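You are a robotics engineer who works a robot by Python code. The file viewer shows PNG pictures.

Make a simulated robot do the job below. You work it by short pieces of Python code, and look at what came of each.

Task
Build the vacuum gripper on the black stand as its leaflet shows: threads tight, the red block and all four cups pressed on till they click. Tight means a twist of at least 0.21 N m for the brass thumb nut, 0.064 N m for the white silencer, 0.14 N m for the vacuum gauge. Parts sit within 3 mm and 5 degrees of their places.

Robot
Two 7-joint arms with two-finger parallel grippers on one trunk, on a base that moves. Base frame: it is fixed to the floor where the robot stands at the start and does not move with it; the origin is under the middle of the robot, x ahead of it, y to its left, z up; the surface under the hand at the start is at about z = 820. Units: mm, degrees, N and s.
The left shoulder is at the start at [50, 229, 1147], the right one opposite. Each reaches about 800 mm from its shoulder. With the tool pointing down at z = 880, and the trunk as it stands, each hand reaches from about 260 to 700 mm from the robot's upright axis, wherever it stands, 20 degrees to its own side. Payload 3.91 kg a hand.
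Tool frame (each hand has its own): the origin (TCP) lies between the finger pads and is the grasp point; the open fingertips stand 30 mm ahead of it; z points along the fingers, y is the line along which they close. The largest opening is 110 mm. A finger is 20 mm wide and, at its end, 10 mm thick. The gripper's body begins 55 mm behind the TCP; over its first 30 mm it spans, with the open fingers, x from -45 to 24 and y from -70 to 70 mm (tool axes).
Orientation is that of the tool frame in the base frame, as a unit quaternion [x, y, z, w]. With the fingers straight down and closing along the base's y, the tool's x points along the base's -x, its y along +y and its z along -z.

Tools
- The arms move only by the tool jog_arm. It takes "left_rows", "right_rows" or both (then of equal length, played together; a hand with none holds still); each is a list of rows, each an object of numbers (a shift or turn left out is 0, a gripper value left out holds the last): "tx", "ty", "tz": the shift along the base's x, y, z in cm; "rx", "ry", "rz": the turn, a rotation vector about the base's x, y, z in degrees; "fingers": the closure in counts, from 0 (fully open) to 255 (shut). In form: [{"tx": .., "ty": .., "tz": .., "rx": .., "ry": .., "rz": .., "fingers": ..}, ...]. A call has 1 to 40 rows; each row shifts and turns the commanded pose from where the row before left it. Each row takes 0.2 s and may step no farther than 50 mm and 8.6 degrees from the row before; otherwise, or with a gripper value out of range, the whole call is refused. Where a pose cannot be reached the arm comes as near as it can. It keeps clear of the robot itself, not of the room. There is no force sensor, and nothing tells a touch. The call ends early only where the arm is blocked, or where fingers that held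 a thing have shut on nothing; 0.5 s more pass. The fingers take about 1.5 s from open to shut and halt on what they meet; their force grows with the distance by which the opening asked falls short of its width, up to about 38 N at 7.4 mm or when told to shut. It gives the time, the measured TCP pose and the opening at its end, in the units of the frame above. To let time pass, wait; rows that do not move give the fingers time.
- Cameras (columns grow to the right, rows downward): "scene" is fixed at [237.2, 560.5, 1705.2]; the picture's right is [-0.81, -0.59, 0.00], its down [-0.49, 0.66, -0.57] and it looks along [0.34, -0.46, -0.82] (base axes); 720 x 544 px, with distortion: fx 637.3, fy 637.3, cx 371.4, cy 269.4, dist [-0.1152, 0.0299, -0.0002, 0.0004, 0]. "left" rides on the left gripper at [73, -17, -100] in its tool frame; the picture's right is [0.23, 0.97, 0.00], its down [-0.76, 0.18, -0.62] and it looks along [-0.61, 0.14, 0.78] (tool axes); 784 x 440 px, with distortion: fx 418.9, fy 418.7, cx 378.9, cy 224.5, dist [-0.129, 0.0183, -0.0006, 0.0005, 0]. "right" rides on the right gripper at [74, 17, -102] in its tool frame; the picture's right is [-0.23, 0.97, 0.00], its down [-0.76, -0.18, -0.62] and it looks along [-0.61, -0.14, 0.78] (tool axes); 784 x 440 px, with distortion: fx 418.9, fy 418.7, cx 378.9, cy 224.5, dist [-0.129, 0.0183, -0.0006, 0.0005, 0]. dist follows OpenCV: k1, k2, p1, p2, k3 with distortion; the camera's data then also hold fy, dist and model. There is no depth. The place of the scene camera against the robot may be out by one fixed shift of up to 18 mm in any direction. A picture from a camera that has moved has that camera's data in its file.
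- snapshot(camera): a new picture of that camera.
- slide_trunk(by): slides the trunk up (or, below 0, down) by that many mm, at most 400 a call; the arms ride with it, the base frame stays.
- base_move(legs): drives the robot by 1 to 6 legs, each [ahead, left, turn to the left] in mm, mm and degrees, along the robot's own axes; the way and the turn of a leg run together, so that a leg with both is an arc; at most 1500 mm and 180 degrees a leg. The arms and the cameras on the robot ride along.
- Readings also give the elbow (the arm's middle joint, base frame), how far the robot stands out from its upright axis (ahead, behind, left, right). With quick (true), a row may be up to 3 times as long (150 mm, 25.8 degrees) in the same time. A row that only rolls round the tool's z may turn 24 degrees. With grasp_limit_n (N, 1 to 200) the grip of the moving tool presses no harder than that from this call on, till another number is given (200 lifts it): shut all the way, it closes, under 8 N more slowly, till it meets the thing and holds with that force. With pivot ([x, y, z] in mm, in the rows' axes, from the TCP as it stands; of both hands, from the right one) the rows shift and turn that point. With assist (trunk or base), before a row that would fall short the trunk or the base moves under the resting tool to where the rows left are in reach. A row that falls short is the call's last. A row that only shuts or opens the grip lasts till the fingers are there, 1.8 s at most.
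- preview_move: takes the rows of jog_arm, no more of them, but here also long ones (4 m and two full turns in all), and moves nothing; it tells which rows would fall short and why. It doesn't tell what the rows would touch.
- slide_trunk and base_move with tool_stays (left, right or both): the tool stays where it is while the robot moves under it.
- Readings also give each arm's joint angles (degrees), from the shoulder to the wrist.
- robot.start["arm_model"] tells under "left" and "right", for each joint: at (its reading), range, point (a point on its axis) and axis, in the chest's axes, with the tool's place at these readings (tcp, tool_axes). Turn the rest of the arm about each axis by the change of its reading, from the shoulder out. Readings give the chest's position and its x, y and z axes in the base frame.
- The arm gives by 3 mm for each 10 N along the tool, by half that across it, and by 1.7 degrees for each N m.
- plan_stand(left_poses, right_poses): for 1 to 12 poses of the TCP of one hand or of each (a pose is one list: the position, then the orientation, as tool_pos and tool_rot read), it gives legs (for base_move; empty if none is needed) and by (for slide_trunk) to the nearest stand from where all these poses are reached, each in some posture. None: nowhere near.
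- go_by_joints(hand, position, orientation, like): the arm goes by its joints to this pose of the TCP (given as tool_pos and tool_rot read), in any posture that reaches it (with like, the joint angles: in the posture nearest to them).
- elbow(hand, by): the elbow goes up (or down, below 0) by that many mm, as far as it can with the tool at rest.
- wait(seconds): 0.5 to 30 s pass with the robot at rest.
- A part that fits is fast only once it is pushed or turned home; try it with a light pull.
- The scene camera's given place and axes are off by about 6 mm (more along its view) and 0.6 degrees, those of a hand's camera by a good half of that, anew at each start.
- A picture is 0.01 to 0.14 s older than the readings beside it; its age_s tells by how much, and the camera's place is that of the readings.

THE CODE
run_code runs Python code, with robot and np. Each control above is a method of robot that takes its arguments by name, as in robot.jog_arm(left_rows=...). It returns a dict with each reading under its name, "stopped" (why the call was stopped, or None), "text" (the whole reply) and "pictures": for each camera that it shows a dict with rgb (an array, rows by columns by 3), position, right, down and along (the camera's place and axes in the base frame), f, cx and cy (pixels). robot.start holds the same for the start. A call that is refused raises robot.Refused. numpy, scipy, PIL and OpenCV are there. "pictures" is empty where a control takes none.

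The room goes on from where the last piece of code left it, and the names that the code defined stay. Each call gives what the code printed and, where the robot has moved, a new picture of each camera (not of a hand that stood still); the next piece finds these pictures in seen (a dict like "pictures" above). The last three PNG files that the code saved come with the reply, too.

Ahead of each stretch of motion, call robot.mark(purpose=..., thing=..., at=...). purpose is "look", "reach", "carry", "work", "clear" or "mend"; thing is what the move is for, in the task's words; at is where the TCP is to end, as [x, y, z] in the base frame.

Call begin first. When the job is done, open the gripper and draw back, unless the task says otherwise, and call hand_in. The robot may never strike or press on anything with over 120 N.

Request:
begin()

```text
The code runs in /workdir/runs/start0.
t: 0.0
left_tool_pos: [339.4, 242.5, 1119.6]
left_tool_rot: [-0.001, 1.0, 0.0, 0.0]
left_finger_gap: 109.9
left_joint angles: [-18.9, 129.7, 39.3, 122.0, 129.1, -81.9, 49.4]
left_elbow: [129.4, 457.5, 1340.4]
right_tool_pos: [405.5, -98.1, 1163.5]
right_tool_rot: [0.0, 1.0, 0.0, 0.0]
right_finger_gap: 109.9
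right_joint angles: [123.1, 30.1, -93.8, 97.9, -59.8, 98.7, -110.8]
right_elbow: [282.2, -364.4, 1298.5]
trunk travel left (down, up): [-367.0, 136.0]
robot x, y, heading: [0.4, -0.6, 0.2]
stands out: [450.0, 295.0, 532.0, 427.0]
chest position: [0.1, -1.2, 1147.0]
chest axes: [[1.0, 0.0, 0.0], [0.0, 1.0, 0.0], [0.0, 0.0, 1.0]]
at 0 s; pictures: scene, right, left
```

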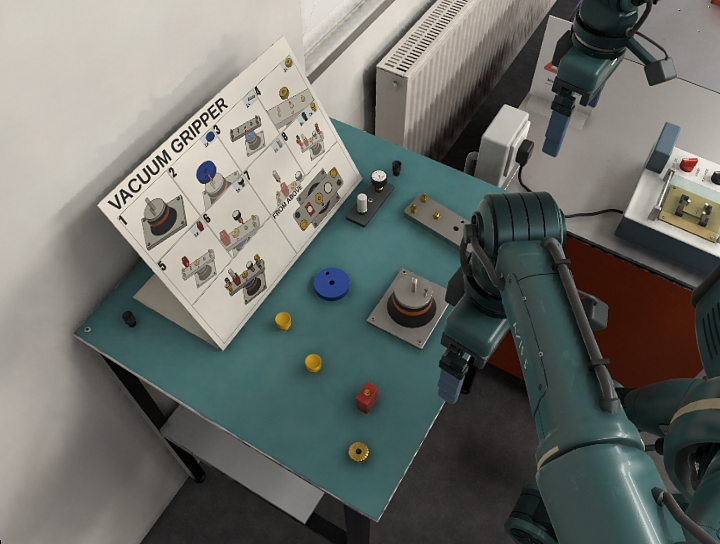

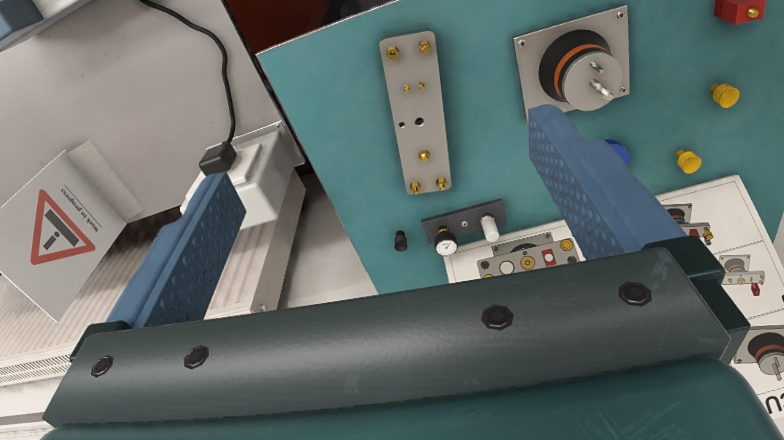

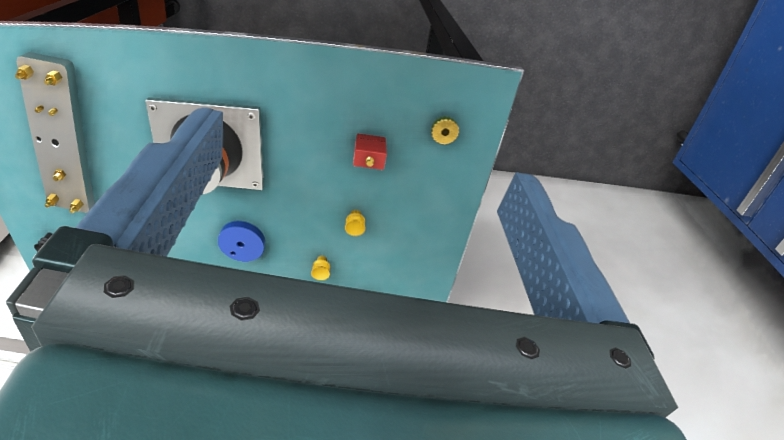

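```python
import cv2, os
from PIL import Image
print(os.getcwd(), os.listdir('.'))
S=robot.start
print(S.keys())
for k,p in S['pictures'].items():
    print(k,{a:b for a,b in p.items() if a!='rgb'}, p['rgb'].shape)
print(S['arm_model'])
def crop(p,box,s,name):
    im=p['rgb'] if isinstance(p,dict) else p
    x0,y0,x1,y1=box
    c=cv2.resize(im[y0:y1,x0:x1],None,fx=s,fy=s,interpolation=cv2.INTER_CUBIC)
    Image.fromarray(c).save(name)
crop(S['pictures']['scene'],(90,30,370,360),4,'a.png')
crop(S['pictures']['scene'],(250,140,490,480),4,'b.png')
```

```text
/workdir/runs/start0 ['now.json', '.link', '.new', '.mark', '.shown', 'printed.txt', 'pics']
dict_keys(['stopped', 'text', 't', 'left_tool_pos', 'left_tool_rot', 'left_finger_gap', 'left_joint angles', 'left_elbow', 'right_tool_pos', 'right_tool_rot', 'right_finger_gap', 'right_joint angles', 'right_elbow', 'trunk travel left (down, up)', 'robot x, y, heading', 'stands out', 'chest position', 'chest axes', 'pictures', 'arm_model'])
scene {'position': array([ 237.2,  560.5, 1705.2]), 'right': array([-0.8064, -0.5913,  0.    ]), 'down': array([-0.4869,  0.664 , -0.5675]), 'along': array([ 0.3356, -0.4576, -0.8234]), 'f': 637.3, 'cx': 371.4, 'cy': 269.4, 'fy': 637.3, 'dist': array([-0.1152,  0.0299, -0.0002,  0.0004,  0.    ]), 'model': 'radial', 'age_s': 0.091} (544, 720, 3)
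right {'position': array([ 331.2,  -80.9, 1265.4]), 'right': array([2.276e-01, 9.738e-01, 9.000e-04]), 'down': array([ 0.7609, -0.1784,  0.6238]), 'along': array([ 0.6076, -0.1413, -0.7815]), 'f': 418.9, 'cx': 378.9, 'cy': 224.5, 'fy': 418.7, 'dist': array([-0.129 ,  0.0183, -0.0006,  0.0005,  0.    ]), 'model': 'radial', 'age_s': 0.02} (440, 784, 3)
left {'position': array([ 267.1,  223.4, 1220.2]), 'right': array([-2.277e-01,  9.737e-01, -7.000e-04]), 'down': array([0.762 , 0.1787, 0.6224]), 'along': array([ 0.6062,  0.1411, -0.7827]), 'f': 418.9, 'cx': 378.9, 'cy': 224.5, 'fy': 418.7, 'dist': array([-0.129 ,  0.0183, -0.0006,  0.0005,  0.    ]), 'model': 'radial', 'age_s': 0.021} (440, 784, 3)
{'left': {'at': [-18.86, 129.69, 39.34, 121.95, 129.1, -81.91, 49.36], 'range': [[-66.0, 170.0], [-23.0, 147.0], [-147.0, 147.0], [2.0, 144.0], [-164.0, 164.0], [-115.0, 115.0], [-172.0, 172.0]], 'point': [[50.0, 164.6, 0.0], [50.0, 229.0, 0.0], [69.2, 300.6, 56.2], [131.8, 459.4, 191.6], [206.7, 396.2, 190.6], [338.4, 243.0, 161.9], [338.4, 243.0, 106.9]], 'axis': [[0.0, -1.0, 0.0], [0.9463, 0.0, -0.3233], [-0.2065, -0.7695, -0.6043], [0.4074, 0.494, -0.7681], [-0.6455, 0.7507, 0.1404], [-0.7583, -0.6519, -0.0004], [-0.0005, 0.0, 1.0]], 'slides': [False, False, False, False, False, False, False], 'tcp': [338.5, 243.0, -28.1], 'tool_axes': [[-1.0, -0.0009, -0.0005], [-0.0009, 1.0, 0.0], [0.0005, 0.0, -1.0]]}, 'right': {'at': [123.1, 30.11, -93.8, 97.87, -59.76, 98.69, -110.84], 'range': [[-66.0, 170.0], [-23.0, 147.0], [-147.0, 147.0], [2.0, 144.0], [-164.0, 164.0], [-115.0, 115.0], [-172.0, 172.0]], 'point': [[50.0, -164.6, 0.0], [50.0, -229.0, 0.0], [117.4, -275.7, 43.9], [283.7, -367.3, 150.8], [333.1, -286.2, 175.3], [404.9, -97.7, 206.1], [404.9, -97.7, 151.1]], 'axis': [[0.0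, -1.0, 0.0], [0.5462, 0.0, -0.8377], [0.7246, -0.5017, 0.4725], [-0.5172, 0.0573, 0.854], [0.3519, 0.9238, 0.1512], [-0.9345, 0.356, 0.0], [0.0001, 0.0001, -1.0]], 'slides': [False, False, False, False, False, False, False], 'tcp': [404.9, -97.7, 16.1], 'tool_axes': [[-1.0, 0.0002, -0.0001], [0.0002, 1.0, 0.0001], [0.0001, 0.0001, -1.0]]}}
at 0 s; pictures: a.png, b.png
```

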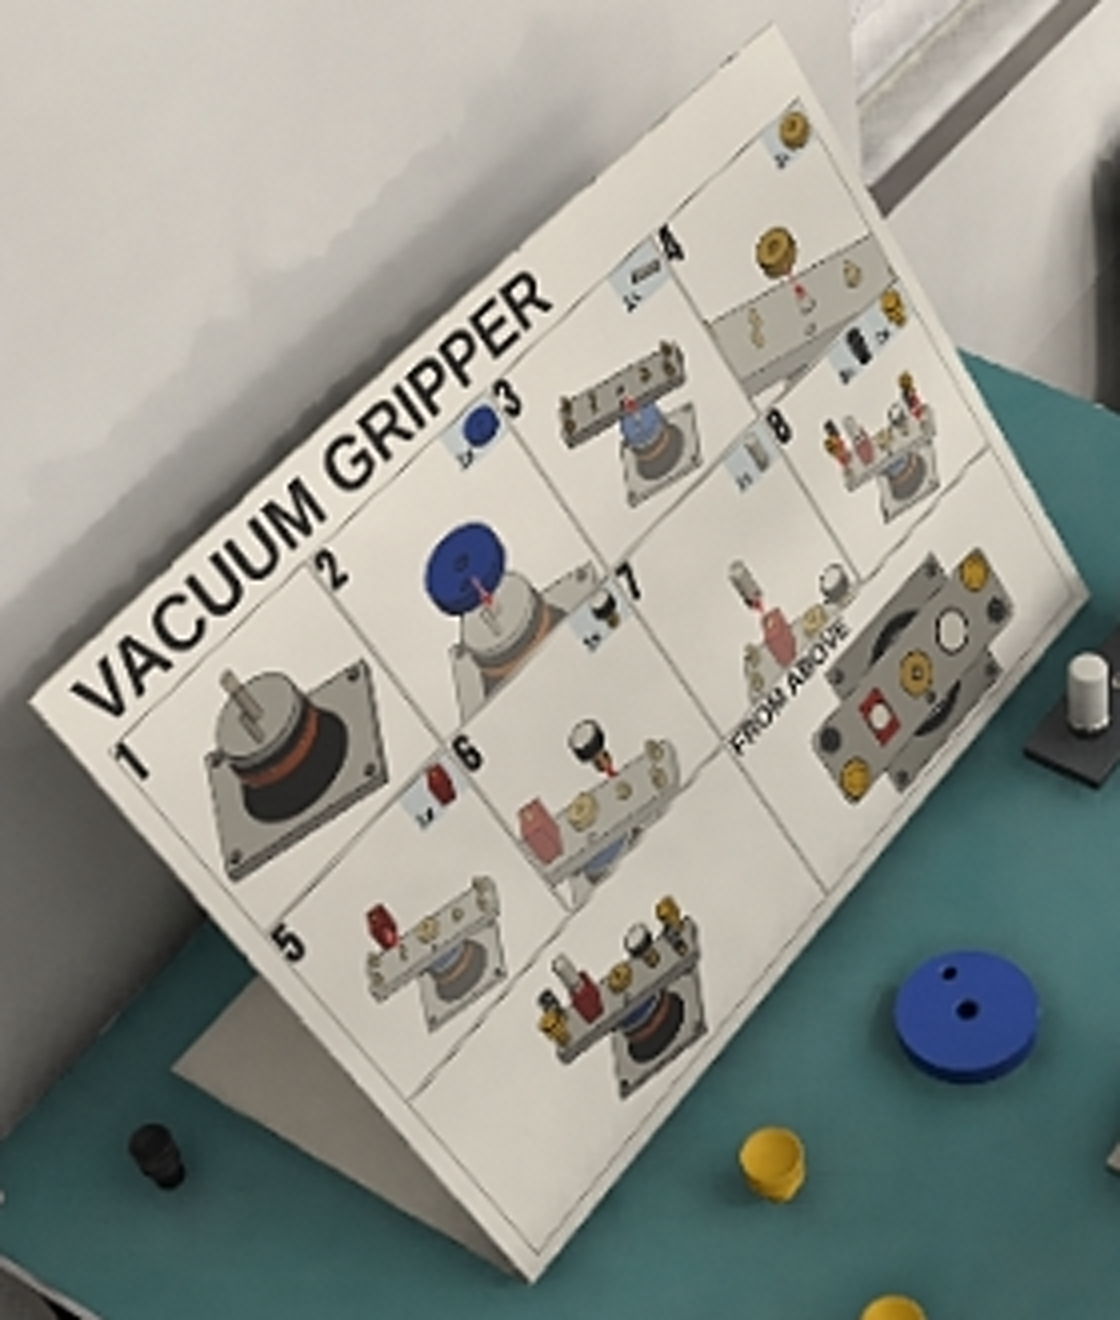

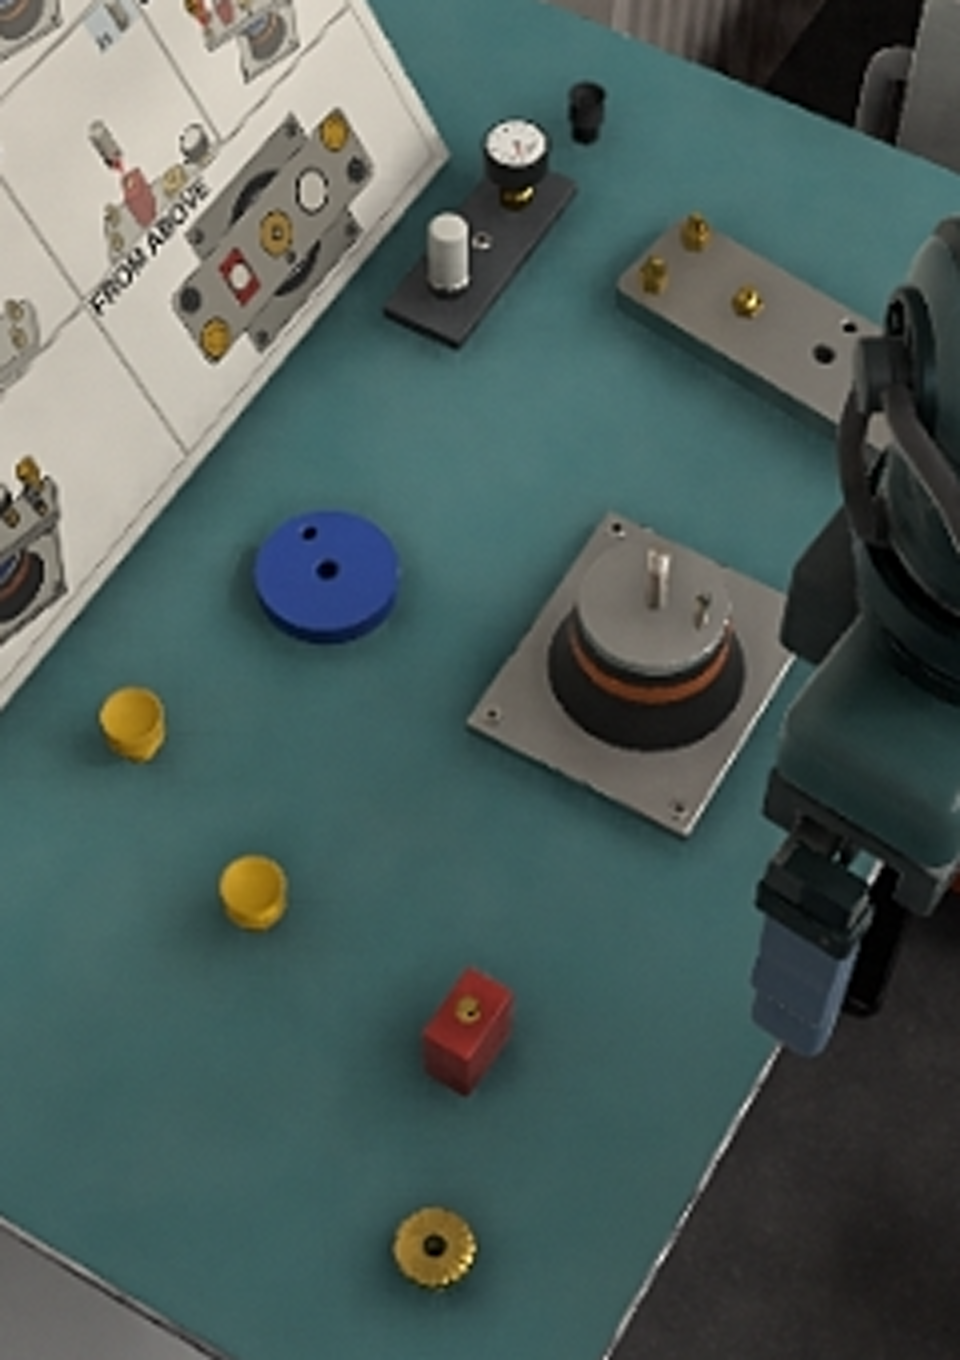

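```python
from scipy.spatial.transform import Rotation as R
def snap(cam,n=1):
    ps=[robot.snapshot(camera=cam)['pictures'][cam] for i in range(n)]
    p=dict(ps[-1]); p['rgb']=np.clip(np.mean([q['rgb'].astype(float) for q in ps],0)+.5,0,255).astype(np.uint8)
    return p
a=robot.snapshot(camera='scene'); b=robot.snapshot(camera='scene')
print(a['text']); print(np.abs(a['pictures']['scene']['rgb'].astype(int)-b['pictures']['scene']['rgb']).mean())
sc0=snap('scene',4); l0=snap('left',4); r0=snap('right',4)
def K(p): return np.array([[p['f'],0,p['cx']],[0,p['fy'],p['cy']],[0,0,1]])
def Rc(p): return np.array([p['right'],p['down'],p['along']]).T
def ray(p,uv):
    x=cv2.undistortPointsIter(np.array([[uv]],float),K(p),np.array(p['dist']),None,None,(3,50,1e-9))[0,0]
    d=Rc(p)@np.array([x[0],x[1],1]); return d/np.linalg.norm(d)
def onz(p,uv,z):
    d=ray(p,uv); o=np.array(p['position']); return o+d*(z-o[2])/d[2]
def proj(p,X):
    X=np.atleast_2d(np.array(X,float)); Xc=(X-p['position'])@Rc(p)
    return cv2.projectPoints(Xc,np.zeros(3),np.zeros(3),K(p),np.array(p['dist']))[0][:,0]
def tri(obs):
    A=np.zeros((3,3));b=np.zeros(3)
    for p,uv in obs:
        d=ray(p,uv);M=np.eye(3)-np.outer(d,d);A+=M;b+=M@p['position']
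    X=np.linalg.solve(A,b)
    return X,[np.round(proj(p,X)[0]-uv,1) for p,uv in obs]
np.set_printoptions(precision=2,suppress=True,linewidth=160)
src=np.float32([[97,205],[283,35],[362,179],[223,350]])
dst=np.float32([[0,0],[1500,0],[1500,1050],[0,1050]])
Hm=cv2.getPerspectiveTransform(src,dst)
Image.fromarray(cv2.warpPerspective(sc0['rgb'],Hm,(1500,1050),flags=cv2.INTER_LANCZOS4)).save('a.png')
crop(r0,(360,0,784,300),3.5,'b.png')
crop(l0,(0,30,480,300),3.2,'c.png')
```

```text
taken
0.8215873502178649
at 0 s; pictures: a.png, b.png, c.png
```

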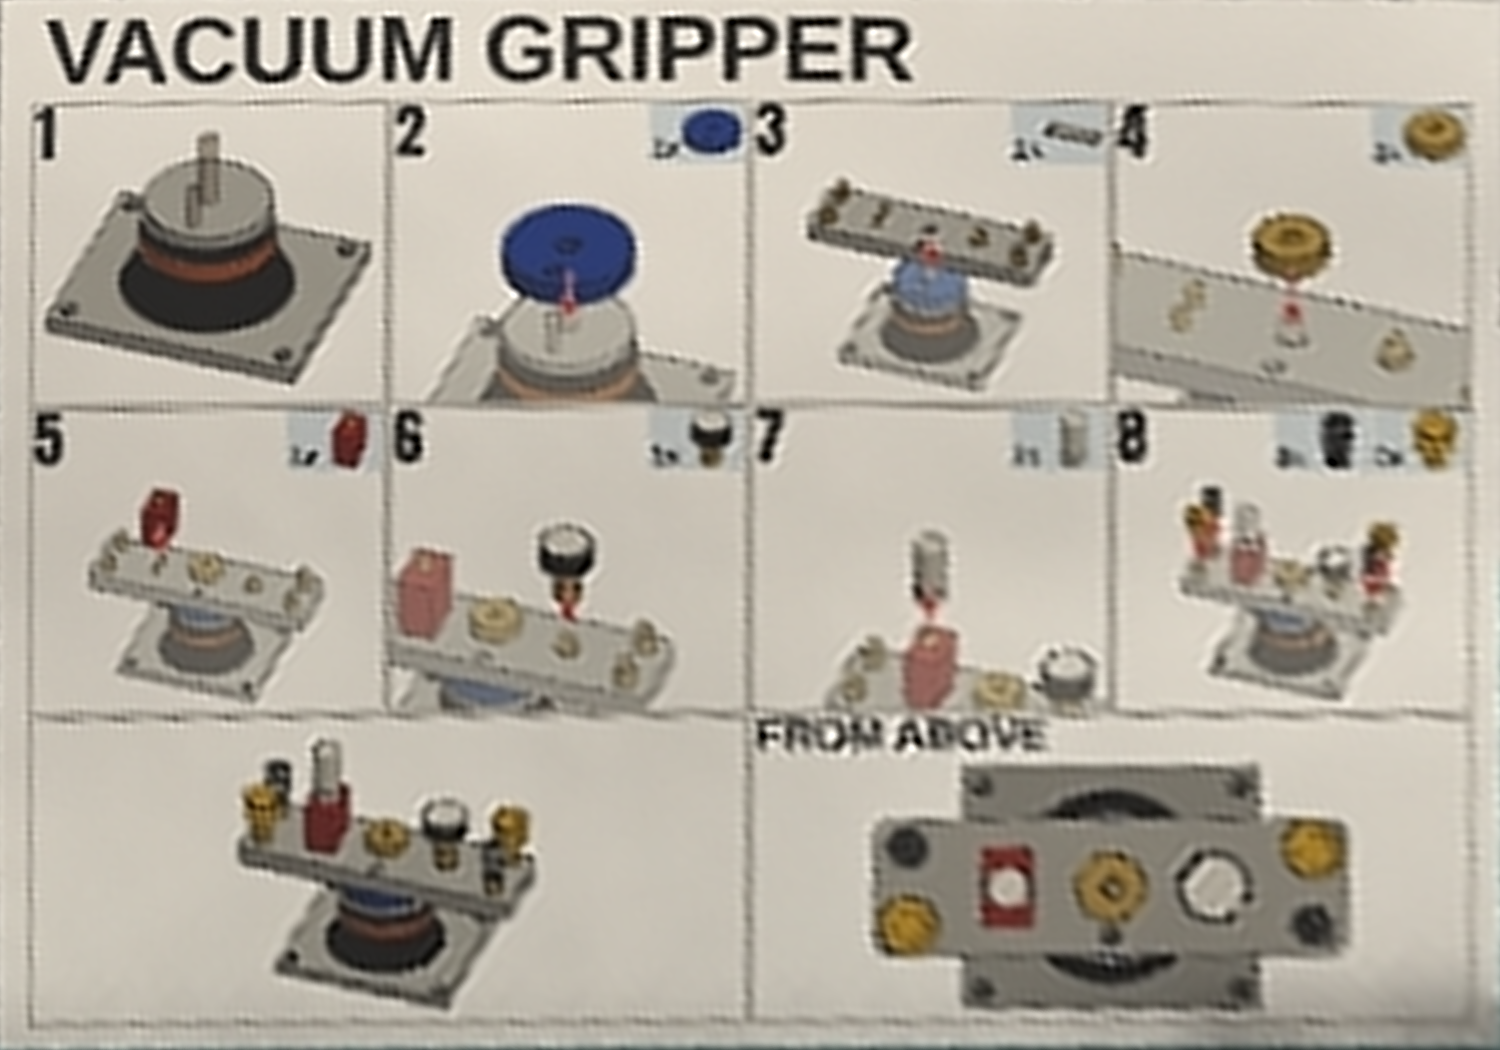

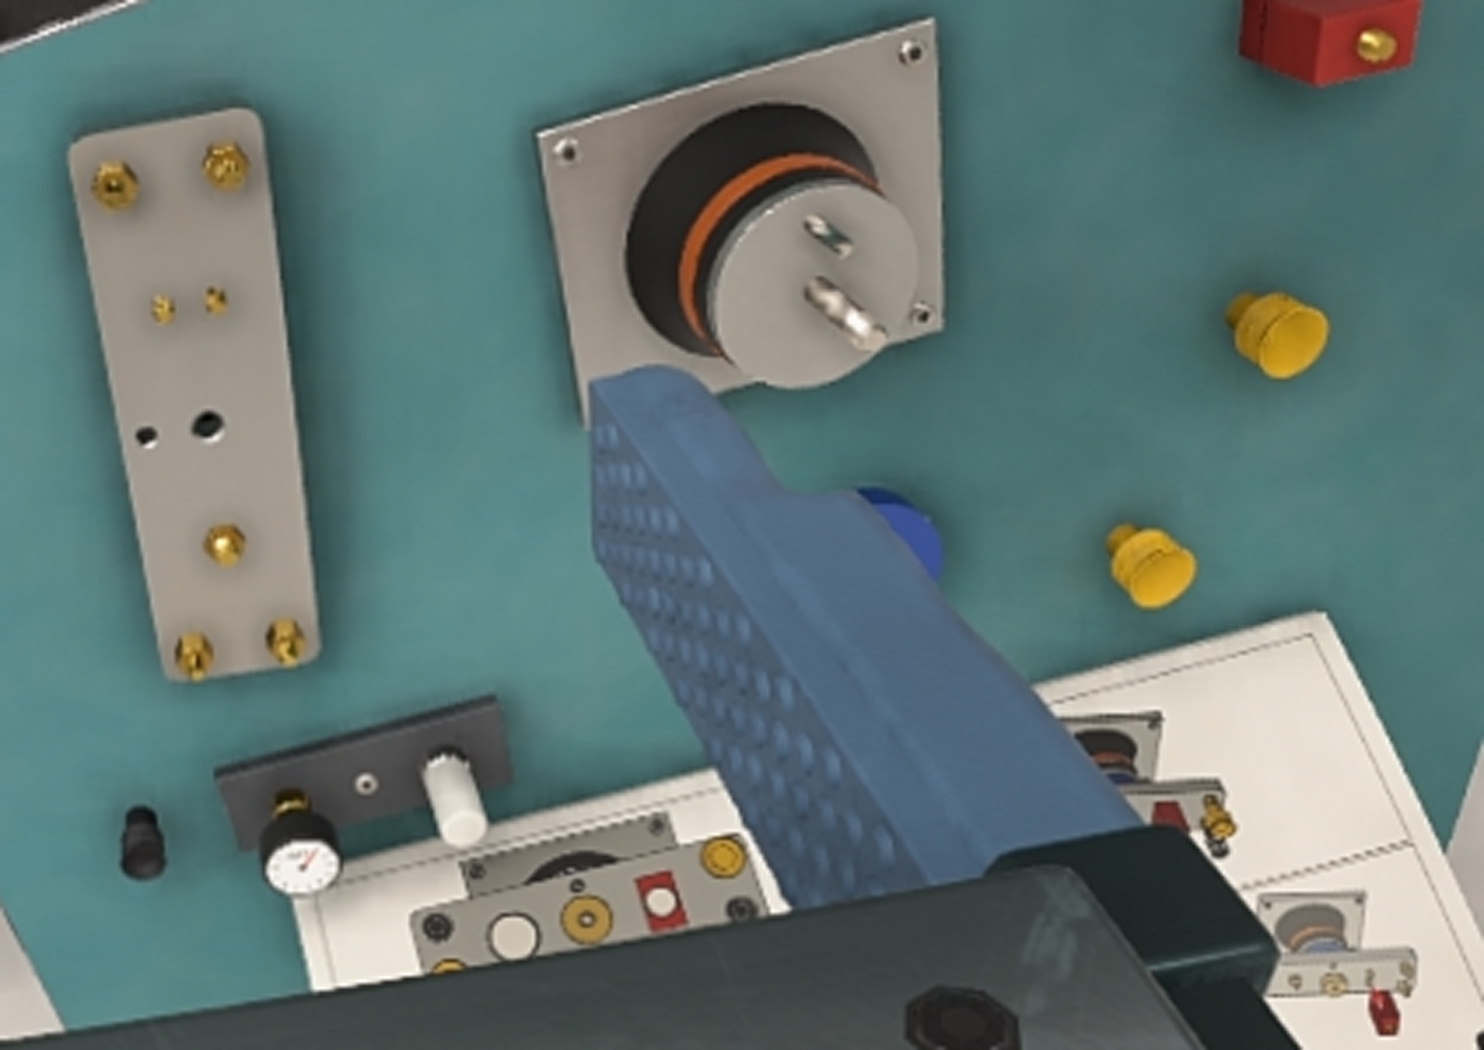

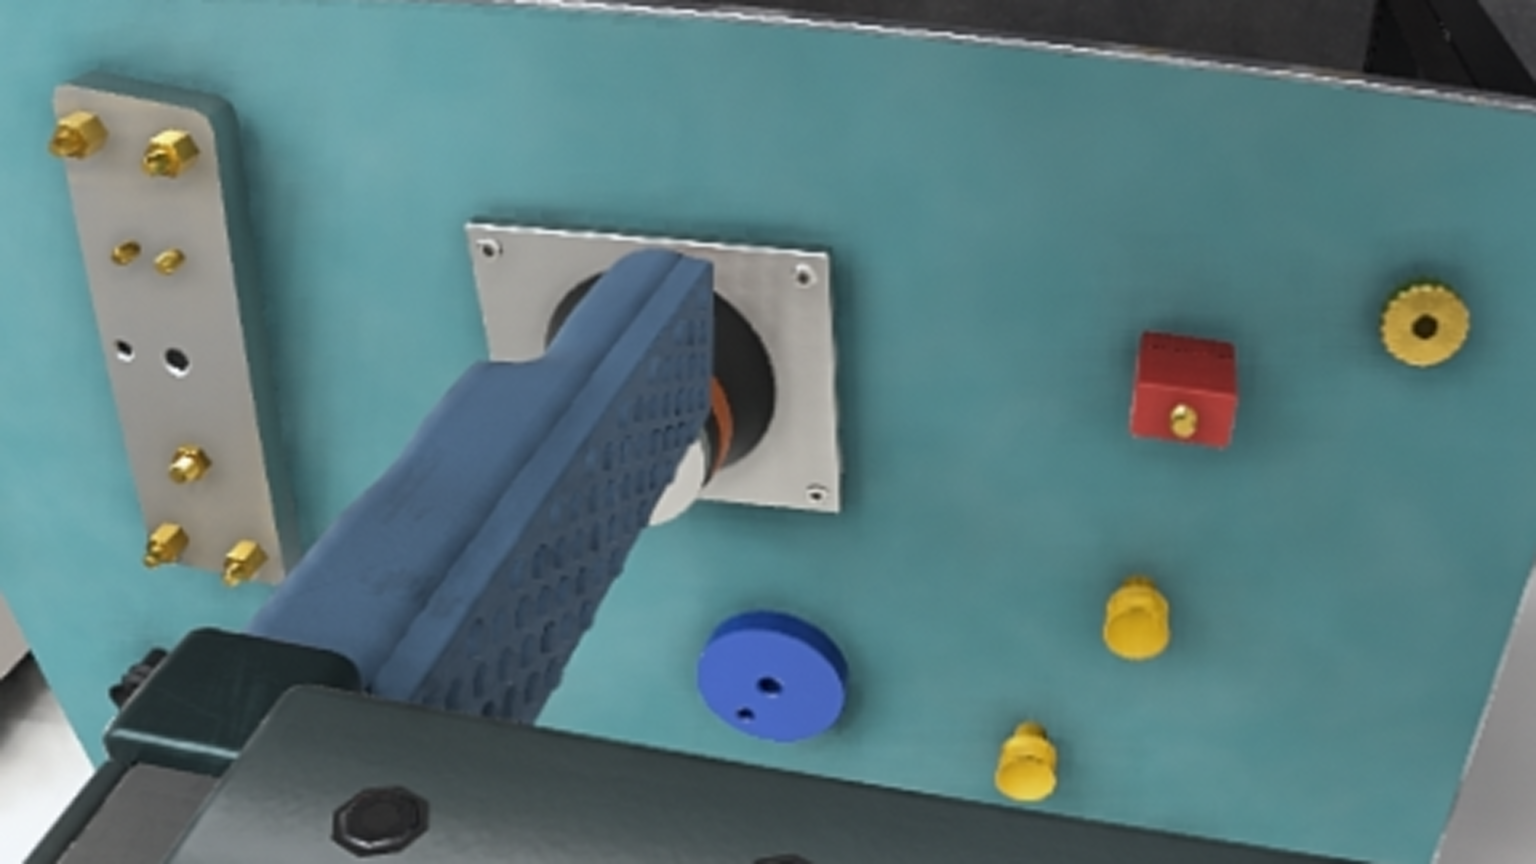

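```python
def un(box,s): return lambda x,y:(box[0]+(x+.5)/s-.5,box[1]+(y+.5)/s-.5)
us=un((250,140),4); ur=un((360,0),3.5); ul=un((0,30),3.2)
F={
'plate_c':[(sc0,us(823,354)),(r0,ur(207,425)),(l0,ul(176,360))],
'plate_p':[(sc0,us(849,326)),(r0,ur(146,437)),(l0,ul(124,349))],
'scr_nl':[(sc0,us(678,806)),(r0,ur(911,53)),(l0,ul(803,276))],
'scr_fl':[(sc0,us(491,713)),(r0,ur(923,315)),(l0,ul(816,494))],
'scr_nr':[(r0,ur(567,151)),(l0,ul(488,248))],
'red_top':[(sc0,us(468,1007)),(r0,ur(1380,46)),(l0,ul(1184,424))],
'y1':[(sc0,us(253,884)),(r0,ur(1292,341)),(l0,ul(1136,633))],
'y2':[(sc0,us(132,714)),(r0,ur(1162,577)),(l0,ul(1026,777))],
'blue_c':[(sc0,us(327,569)),(l0,ul(769,685))],
'blue_p':[(sc0,us(309,532)),(l0,ul(745,714))],
'nut':[(sc0,us(434,1245)),(l0,ul(1424,326))],
'stud':[(sc0,us(658,555)),(r0,ur(873,338))],
'pin':[(sc0,us(704,598)),(r0,ur(843,248))],
'gauge':[(sc0,us(516,144)),(r0,ur(303,867))],
'sil':[(sc0,us(447,226)),(r0,ur(463,826))],
'k1':[(sc0,us(587,95)),(r0,ur(143,862))],
'gport':[(sc0,us(747,296)),(r0,ur(226,549)),(l0,ul(181,468))],
}
for k,v in F.items(): print(k,*tri(v))
for n,uv in dict(k2base=(132,324),lfl=(223,350),lfr=(362,179),lback=(133,297),tc1=(75,334),tc2=(378,521)).items(): print(n,onz(sc0,uv,820))
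def top(p,z,box,s,name=None):
    x0,x1,y0,y1=box
    xs=np.arange(x1,x0,-1/s); ys=np.arange(y1,y0,-1/s)
    X,Y=np.meshgrid(xs,ys,indexing='ij')
    P=np.stack([X,Y,np.full_like(X,z)],-1)
    C=(P-p['position'])@Rc(p); x=C[...,0]/C[...,2]; y=C[...,1]/C[...,2]
    k1,k2,p1,p2,_=p['dist']; r2=x*x+y*y; g=1+k1*r2+k2*r2*r2
    u=p['f']*(x*g+2*p1*x*y+p2*(r2+2*x*x))+p['cx']; v=p['fy']*(y*g+p1*(r2+2*y*y)+2*p2*x*y)+p['cy']
    u[C[...,2]<1]=-10
    im=cv2.remap(p['rgb'],u.astype('f4'),v.astype('f4'),cv2.INTER_CUBIC)
    if name: Image.fromarray(im).save(name)
    return im
top(sc0,820,(200,950,-350,550),1.4,'a.png');
```

```text
plate_c [530.38 -80.88 836.13] [array([-2., -2.]), array([ 1. , -2.2]), array([-0.8, -2.6])]
plate_p [ 529.47 -100.35  836.74] [array([-2.1, -2. ]), array([ 1. , -2.5]), array([-1.1, -2.5])]
scr_nl [459.2  137.8  831.33] [array([-2. , -2.7]), array([ 0.5, -2.5]), array([ 1.2, -2.7])]
scr_fl [541.   147.04 832.42] [array([-1.3, -2.5]), array([ 0.3, -2.5]), array([ 1.3, -1.3])]
scr_nr [472.4   35.48 831.43] [array([0.2, 0.5]), array([-0.1, -0.5])]
red_top [467.06 263.44 862.61] [array([-2. , -3.7]), array([-0.1, -2.9]), array([ 2.8, -2.4])]
y1 [563.29 266.49 849.07] [array([-1.1, -3. ]), array([-0.2, -2.5]), array([ 2.1, -0.9])]
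y2 [646.77 237.96 848.71] [array([-0.8, -2.2]), array([-0.4, -2.8]), array([1.2, 0.4])]
blue_c [630.35 134.57 837.27] [array([ 0.2, -1.3]), array([ 1.5, -0.9])]
blue_p [646.72 125.64 838.89] [array([ 0.2, -1.1]), array([ 1.3, -0.7])]
nut [430.67 332.78 830.35] [array([-1.9, -3.2]), array([ 3. , -4.3])]
stud [504.44  92.49 910.6 ] [array([-2. , -2.3]), array([ 0.2, -5.1])]
pin [484.64  89.76 895.56] [array([-2.2, -2.3]), array([ 0.1, -5.4])]
gauge [689.95 -76.69 870.32] [array([-0.7, -1.6]), array([ 0.4, -2.4])]
sil [684.77 -18.9  870.56] [array([-0.5, -1.2]), array([ 0.3, -1.8])]
k1 [ 691.22 -135.01  851.6 ] [array([-0.5, -1.4]), array([ 0.4, -2.1])]
gport [570.69 -82.48 844.81] [array([-1.5, -1.9]), array([ 0.9, -2.1]), array([-0.5, -1.8])]
k2base [847.13 384.44 820.  ]
lfl [694.6  329.22 820.  ]
lfr [733.9  -86.97 820.  ]
lback [885.06 348.3  820.  ]
tc1 [909.38 454.21 820.  ]
tc2 [347.8  394.81 820.  ]
at 0 s; pictures: a.png
```

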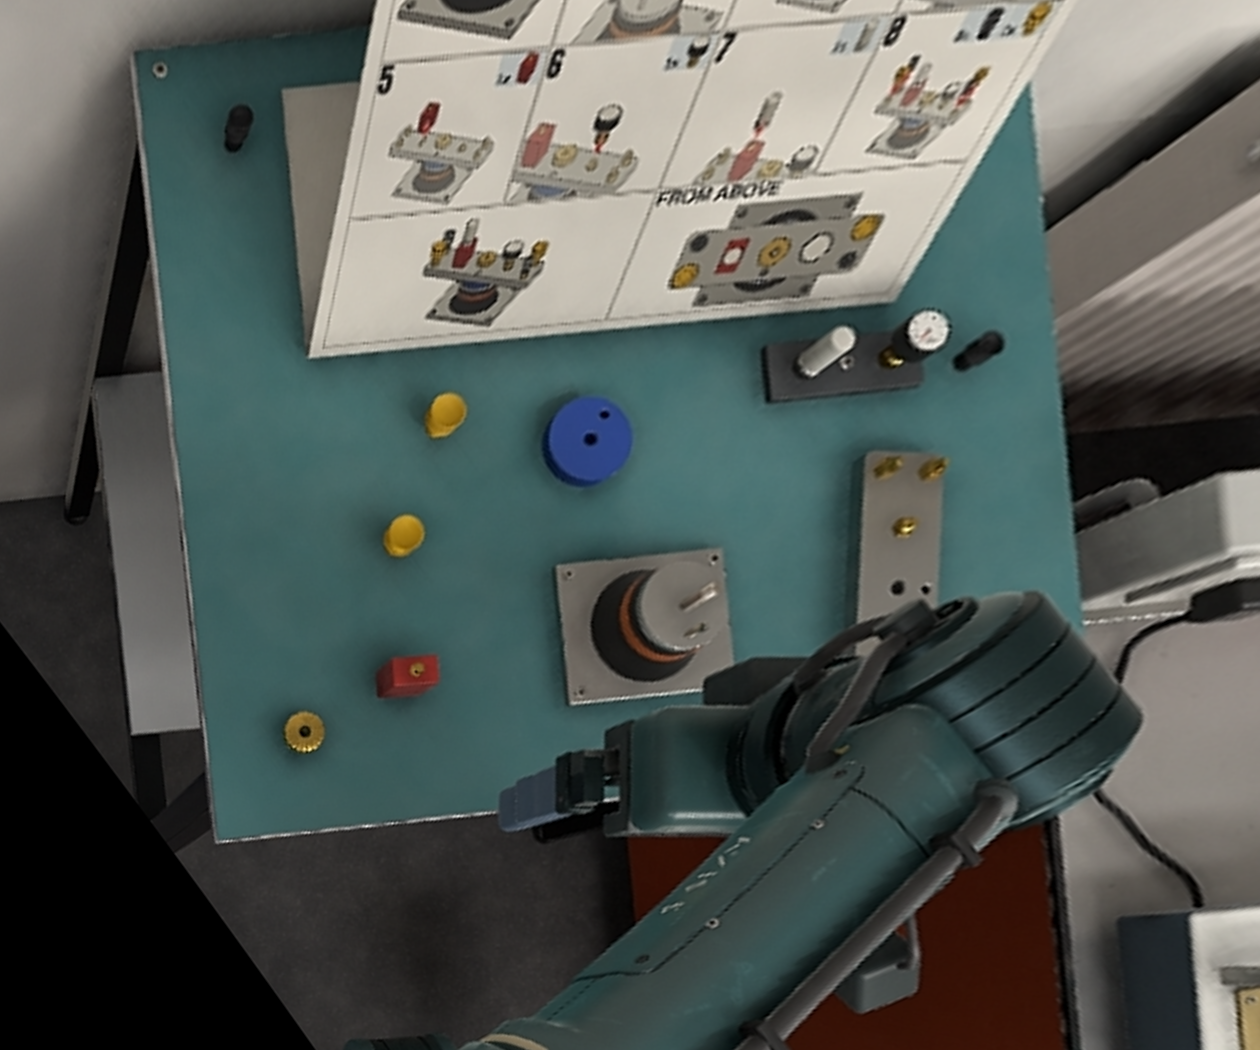

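```python
from scipy.optimize import least_squares
print({k:v for k,v in S.items() if k not in('pictures','arm_model','text')})
R0=R.from_quat([0,1,0,0])
def ori(yaw): return R.from_euler('z',yaw,degrees=True)*R0
def pose(p,yaw): return [float(v) for v in list(p)+list(ori(yaw).as_quat())]
# leaflet pose
def f(x):
    o=np.array([x[0],x[1],822]); u=np.array([np.sin(x[2]),-np.cos(x[2]),0]); v=np.array([np.cos(x[2])*np.sin(x[3]),np.sin(x[2])*np.sin(x[3]),np.cos(x[3])])
    P=np.array([o+v*x[5],o+v*x[5]+u*x[4],o+u*x[4],o]); f.P=P
    return (proj(sc0,P)-src).ravel()
r=least_squares(f,[695,329,.1,.4,420,297]); print(r.x,np.degrees(r.x[2:4]),r.fun,f.P)
print(robot.preview_move(left_rows=[dict(tx=29,ty=-10.8,tz=-26.5,rz=72)])['text'])
print(robot.preview_move(left_rows=[dict(tx=29,ty=-10.8,tz=-26.5,rz=72),dict(tz=12),dict(tx=-12.5,ty=-4.3,rz=-144)]))
print(robot.preview_move(right_rows=[dict(tx=28.5,ty=8,tz=-28.5)])['text'])
print(robot.preview_move(right_rows=[dict(tx=28.5,ty=-3.7,tz=-30.5)])['text'])
print(robot.plan_stand(left_poses=[pose([847,384,860],0)]))
print(robot.plan_stand(right_poses=[pose([691,-135,855],0),pose([685,-19,870],0)]))
top(sc0,0,(-400,1100,-700,1100),.7,'a.png');top(l0,0,(-400,1400,-700,1500),.6,'b.png');
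```

```text
{'stopped': None, 't': 0.0, 'left_tool_pos': [339.4, 242.5, 1119.6], 'left_tool_rot': [-0.001, 1.0, 0.0, 0.0], 'left_finger_gap': 109.9, 'left_joint angles': [-18.9, 129.7, 39.3, 122.0, 129.1, -81.9, 49.4], 'left_elbow': [129.4, 457.5, 1340.4], 'right_tool_pos': [405.5, -98.1, 1163.5], 'right_tool_rot': [0.0, 1.0, 0.0, 0.0], 'right_finger_gap': 109.9, 'right_joint angles': [123.1, 30.1, -93.8, 97.9, -59.8, 98.7, -110.8], 'right_elbow': [282.2, -364.4, 1298.5], 'trunk travel left (down, up)': [-367.0, 136.0], 'robot x, y, heading': [0.4, -0.6, 0.2], 'stands out': [450.0, 295.0, 532.0, 427.0], 'chest position': [0.1, -1.2, 1147.0], 'chest axes': [[1.0, 0.0, 0.0], [0.0, 1.0, 0.0], [0.0, 0.0, 1.0]]}
[693.29 330.28   0.1    0.51 418.28 300.4 ] [ 5.46 29.26] [ 0.16 -0.28 -0.08  0.19  0.01 -0.25 -0.12  0.36] [[ 839.47  344.26 1084.07]
 [ 879.29  -72.12 1084.07]
 [ 733.11  -86.1   822.  ]
 [ 693.29  330.28  822.  ]]
left hand would fall short: row 1 (row 1: joint 1, 2 at its end (1 is at the shoulder); short by 171.0 mm and 30.0 degrees; another posture of the arm reaches the last pose; with assist the robot looks for a place from which the rows are in reach)
{'stopped': None, 'text': 'left hand would fall short: row 1, 2, 3 (row 1: joint 1, 2 at its end (1 is at the shoulder); short by 171.0 mm and 30.0 degrees; another posture of the arm reaches the last pose; with assist the robot looks for a place from which the rows are in reach)', 'left hand would fall short': 'row 1, 2, 3 (row 1: joint 1, 2 at its end (1 is at the shoulder); short by 171.0 mm and 30.0 degrees; another posture of the arm reaches the last pose; with assist the robot looks for a place from which the rows are in reach)', 'pictures': {}}
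right hand would fall short: row 1 (row 1: the arm is stretched; short by 87.0 mm and 0.0 degrees; no clear posture reaches the last pose from here; it does with the base 200.0 mm ahead and 0.0 to the left; with assist the robot looks for a place from which the rows are in reach)
right hand would fall short: row 1 (row 1: the arm is stretched; short by 57.0 mm and 0.0 degrees; no clear posture reaches the last pose from here; it does with the base 100.0 mm ahead and 0.0 to the left; it does with the tool turned by [0.0, -30.0, 0.0] degrees about the base axes; with assist the robot looks for a place from which the rows are in reach)
{'stopped': None, 'text': 'legs: [[150.0, 150.0, 0.0], [0.0, 0.0, -60.0]]\nby: -100.0', 'legs': [[150.0, 150.0, 0.0], [0.0, 0.0, -60.0]], 'by': -100.0, 'pictures': {}}
{'stopped': None, 'text': 'legs: [[225.0, 75.0, 0.0]]\nby: 0.0', 'legs': [[225.0, 75.0, 0.0]], 'by': 0.0, 'pictures': {}}
at 0 s; pictures: scene, a.png, b.png
```

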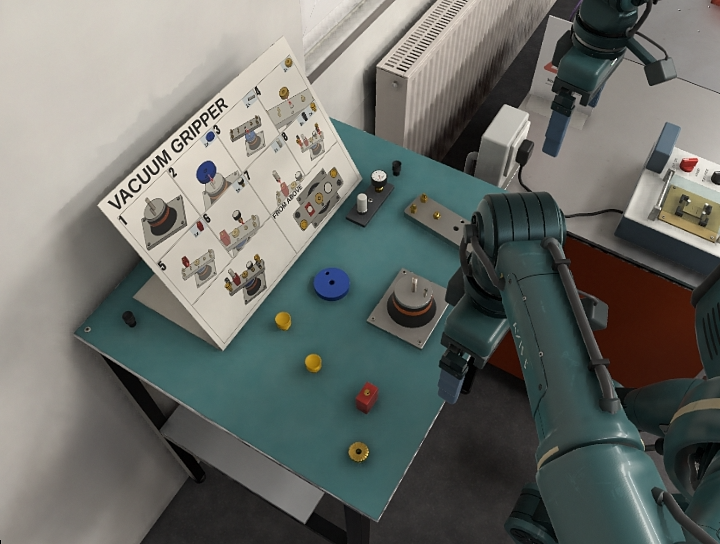

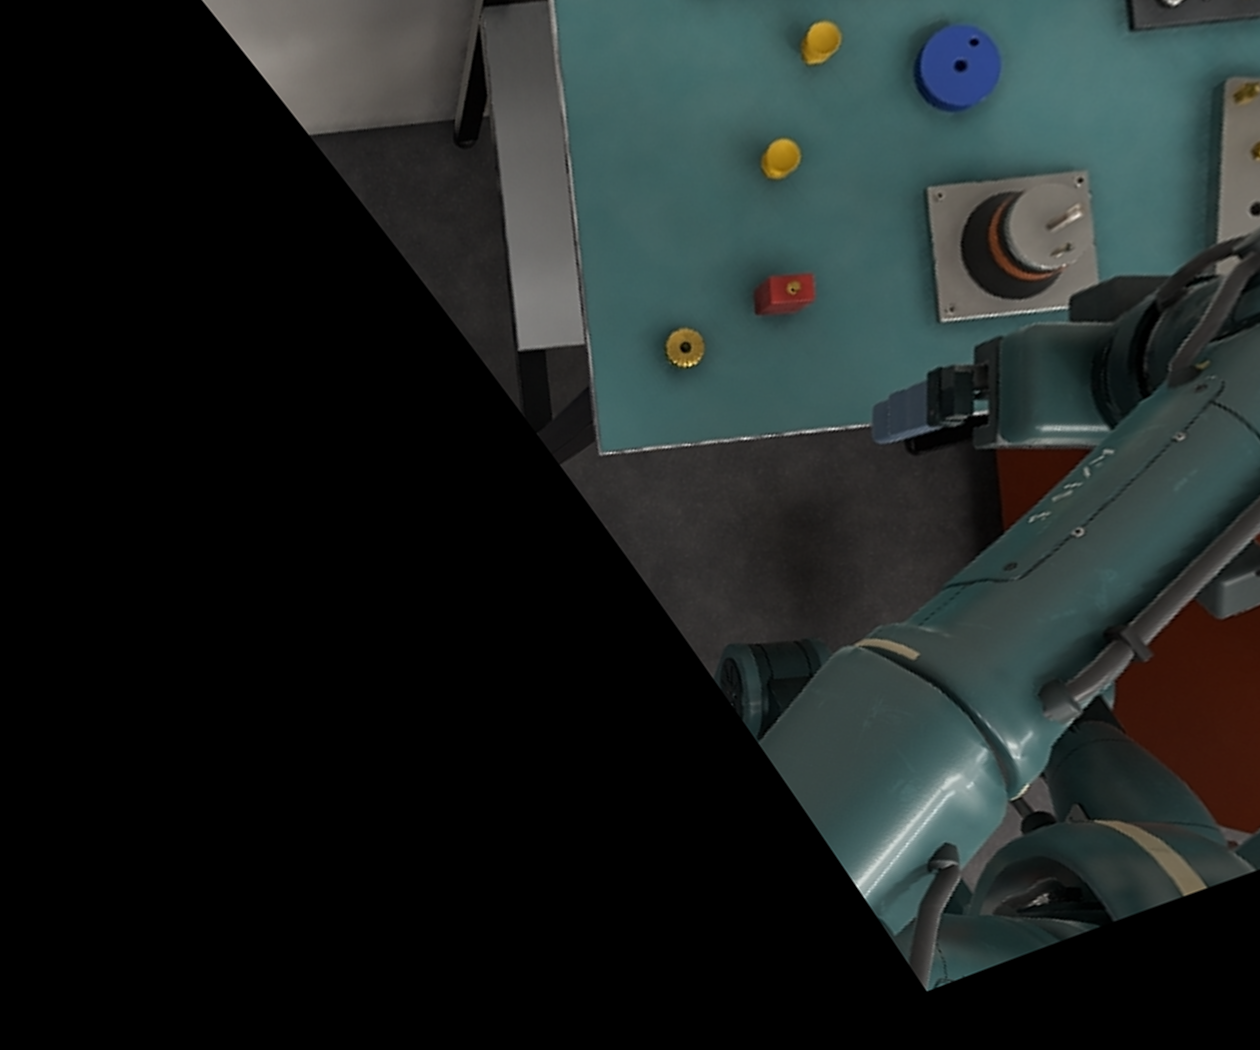

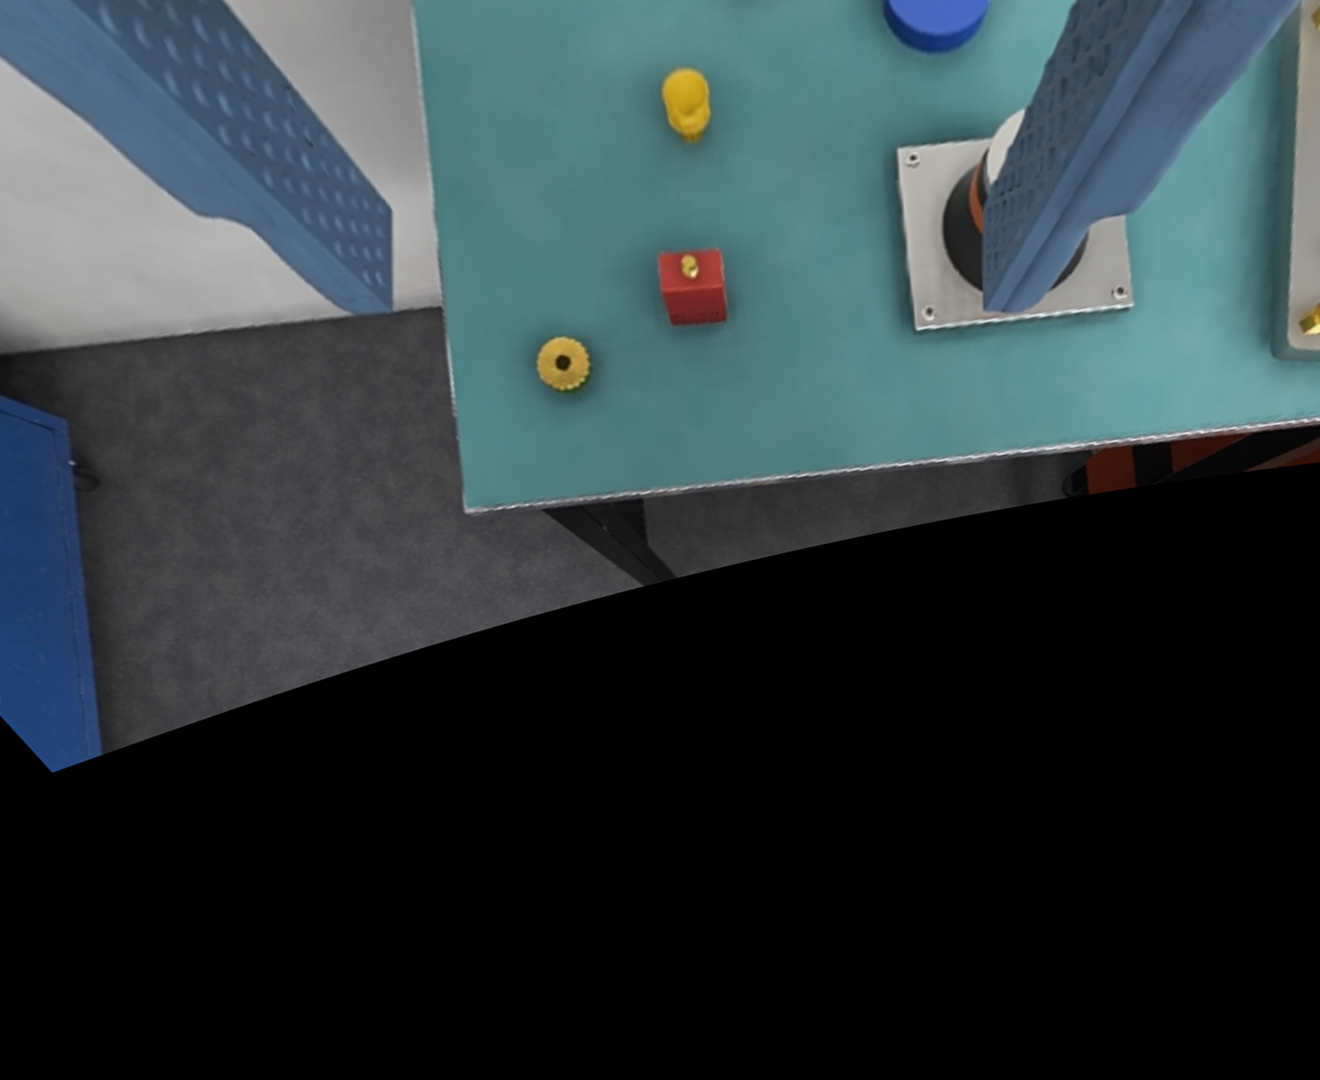

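```python
AM=S['arm_model']
def fk(h,q,full=False):
    m=AM[h]; Rm=np.eye(3); t=np.zeros(3); pts=[]
    for i in range(7):
        a=np.array(m['axis'][i]);a=a/np.linalg.norm(a); p=np.array(m['point'][i])
        pts.append(Rm@p+t)
        Ri=R.from_rotvec(a*np.radians(q[i]-m['at'][i])).as_matrix()
        t=Rm@(p-Ri@p)+t; Rm=Rm@Ri
    P=Rm@np.array(m['tcp'])+t; T=Rm@np.array(m['tool_axes']).T
    return (P,T,np.array(pts)) if full else (P,T)
def ik(h,P,Rt,q0,base=(0,0,0),cz=1147,ez=80):
    Rb=R.from_euler('z',base[2],degrees=True)
    Pc=Rb.inv().apply(np.array(P,float)-[base[0],base[1],cz]); Rt=Rb.inv()*Rt
    def f(q):
        p,T,pts=fk(h,q,True)
        return np.r_[p-Pc,(R.from_matrix(T)*Rt.inv()).as_rotvec()*300,(pts[3][2]-ez)*.02]
    r=least_squares(f,q0); return np.round(r.x),round(float(np.abs(r.fun[:6]).max()),1)
print(fk('left',[161.1,50.3,-140.7,122,129.1,-81.9,49.4]))
b=(130,70,0)
for P in ([630,135,852],[505,91,920],[431,333,852],[467,263,860],[647,238,860],[500,170,950]):
    print('L',P,ik('left',P,ori(0),[110,40,-100,90,110,-90,30],b))
for P in ([530,-81,852],[505,91,920],[690,-77,880],[685,-19,880],[691,-135,860],[510,10,950]):
    print('R',P,ik('right',P,ori(0),S['right_joint angles'],b))
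print(robot.plan_stand(left_poses=[pose([630,135,852],0),pose([505,91,920],0),pose([431,333,852],0),pose([647,238,860],0)],right_poses=[pose([691,-135,855],0),pose([685,-19,870],0),pose([505,91,920],0),pose([530,-81,852],0)]))
crop(sc0,(440,330,720,544),4,'a.png')
```

```text
(array([338.26, 243.01, -28.57]), array([[-1., -0., -0.],
       [-0.,  1.,  0.],
       [ 0.,  0., -1.]]))
L [630, 135, 852] (array([ 108.,    6., -139.,   81.,  122.,  -50.,   55.]), 0.0)
L [505, 91, 920] (array([ 107.,   16., -115.,  109.,  100.,  -66.,   87.]), 0.0)
L [431, 333, 852] (array([ 122.,   56., -153.,  134.,   77.,  -53.,   72.]), 0.0)
L [467, 263, 860] (array([ 113.,   42., -139.,  128.,   84.,  -54.,   80.]), 0.0)
L [647, 238, 860] (array([ 109.,   21., -140.,   84.,  118.,  -52.,   45.]), 0.0)
L [500, 170, 950] (array([ 109.,   33., -112.,  119.,   99.,  -73.,   82.]), 0.0)
R [530, -81, 852] (array([ 110.,   30., -135.,  112.,  -85.,   52., -106.]), 0.0)
R [505, 91, 920] (array([ 106.,    8., -114.,  103.,  -78.,   66.,  -91.]), 0.0)
R [690, -77, 880] (array([ 108.,   13., -142.,   70.,  -51.,   56., -144.]), 0.0)
R [685, -19, 880] (array([ 108.,    5., -142.,   67.,  -47.,   56., -140.]), 0.0)
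R [691, -135, 860] (array([ 109.,   16., -150.,   71.,  -46.,   51., -152.]), 0.0)
R [510, 10, 950] (array([ 107.,   25., -110.,  113.,  -80.,   72.,  -97.]), 0.0)
{'stopped': None, 'text': 'legs: [[150.0, 75.0, 0.0]]\nby: -100.0', 'legs': [[150.0, 75.0, 0.0]], 'by': -100.0, 'pictures': {}}
at 0 s; pictures: scene, a.png
```

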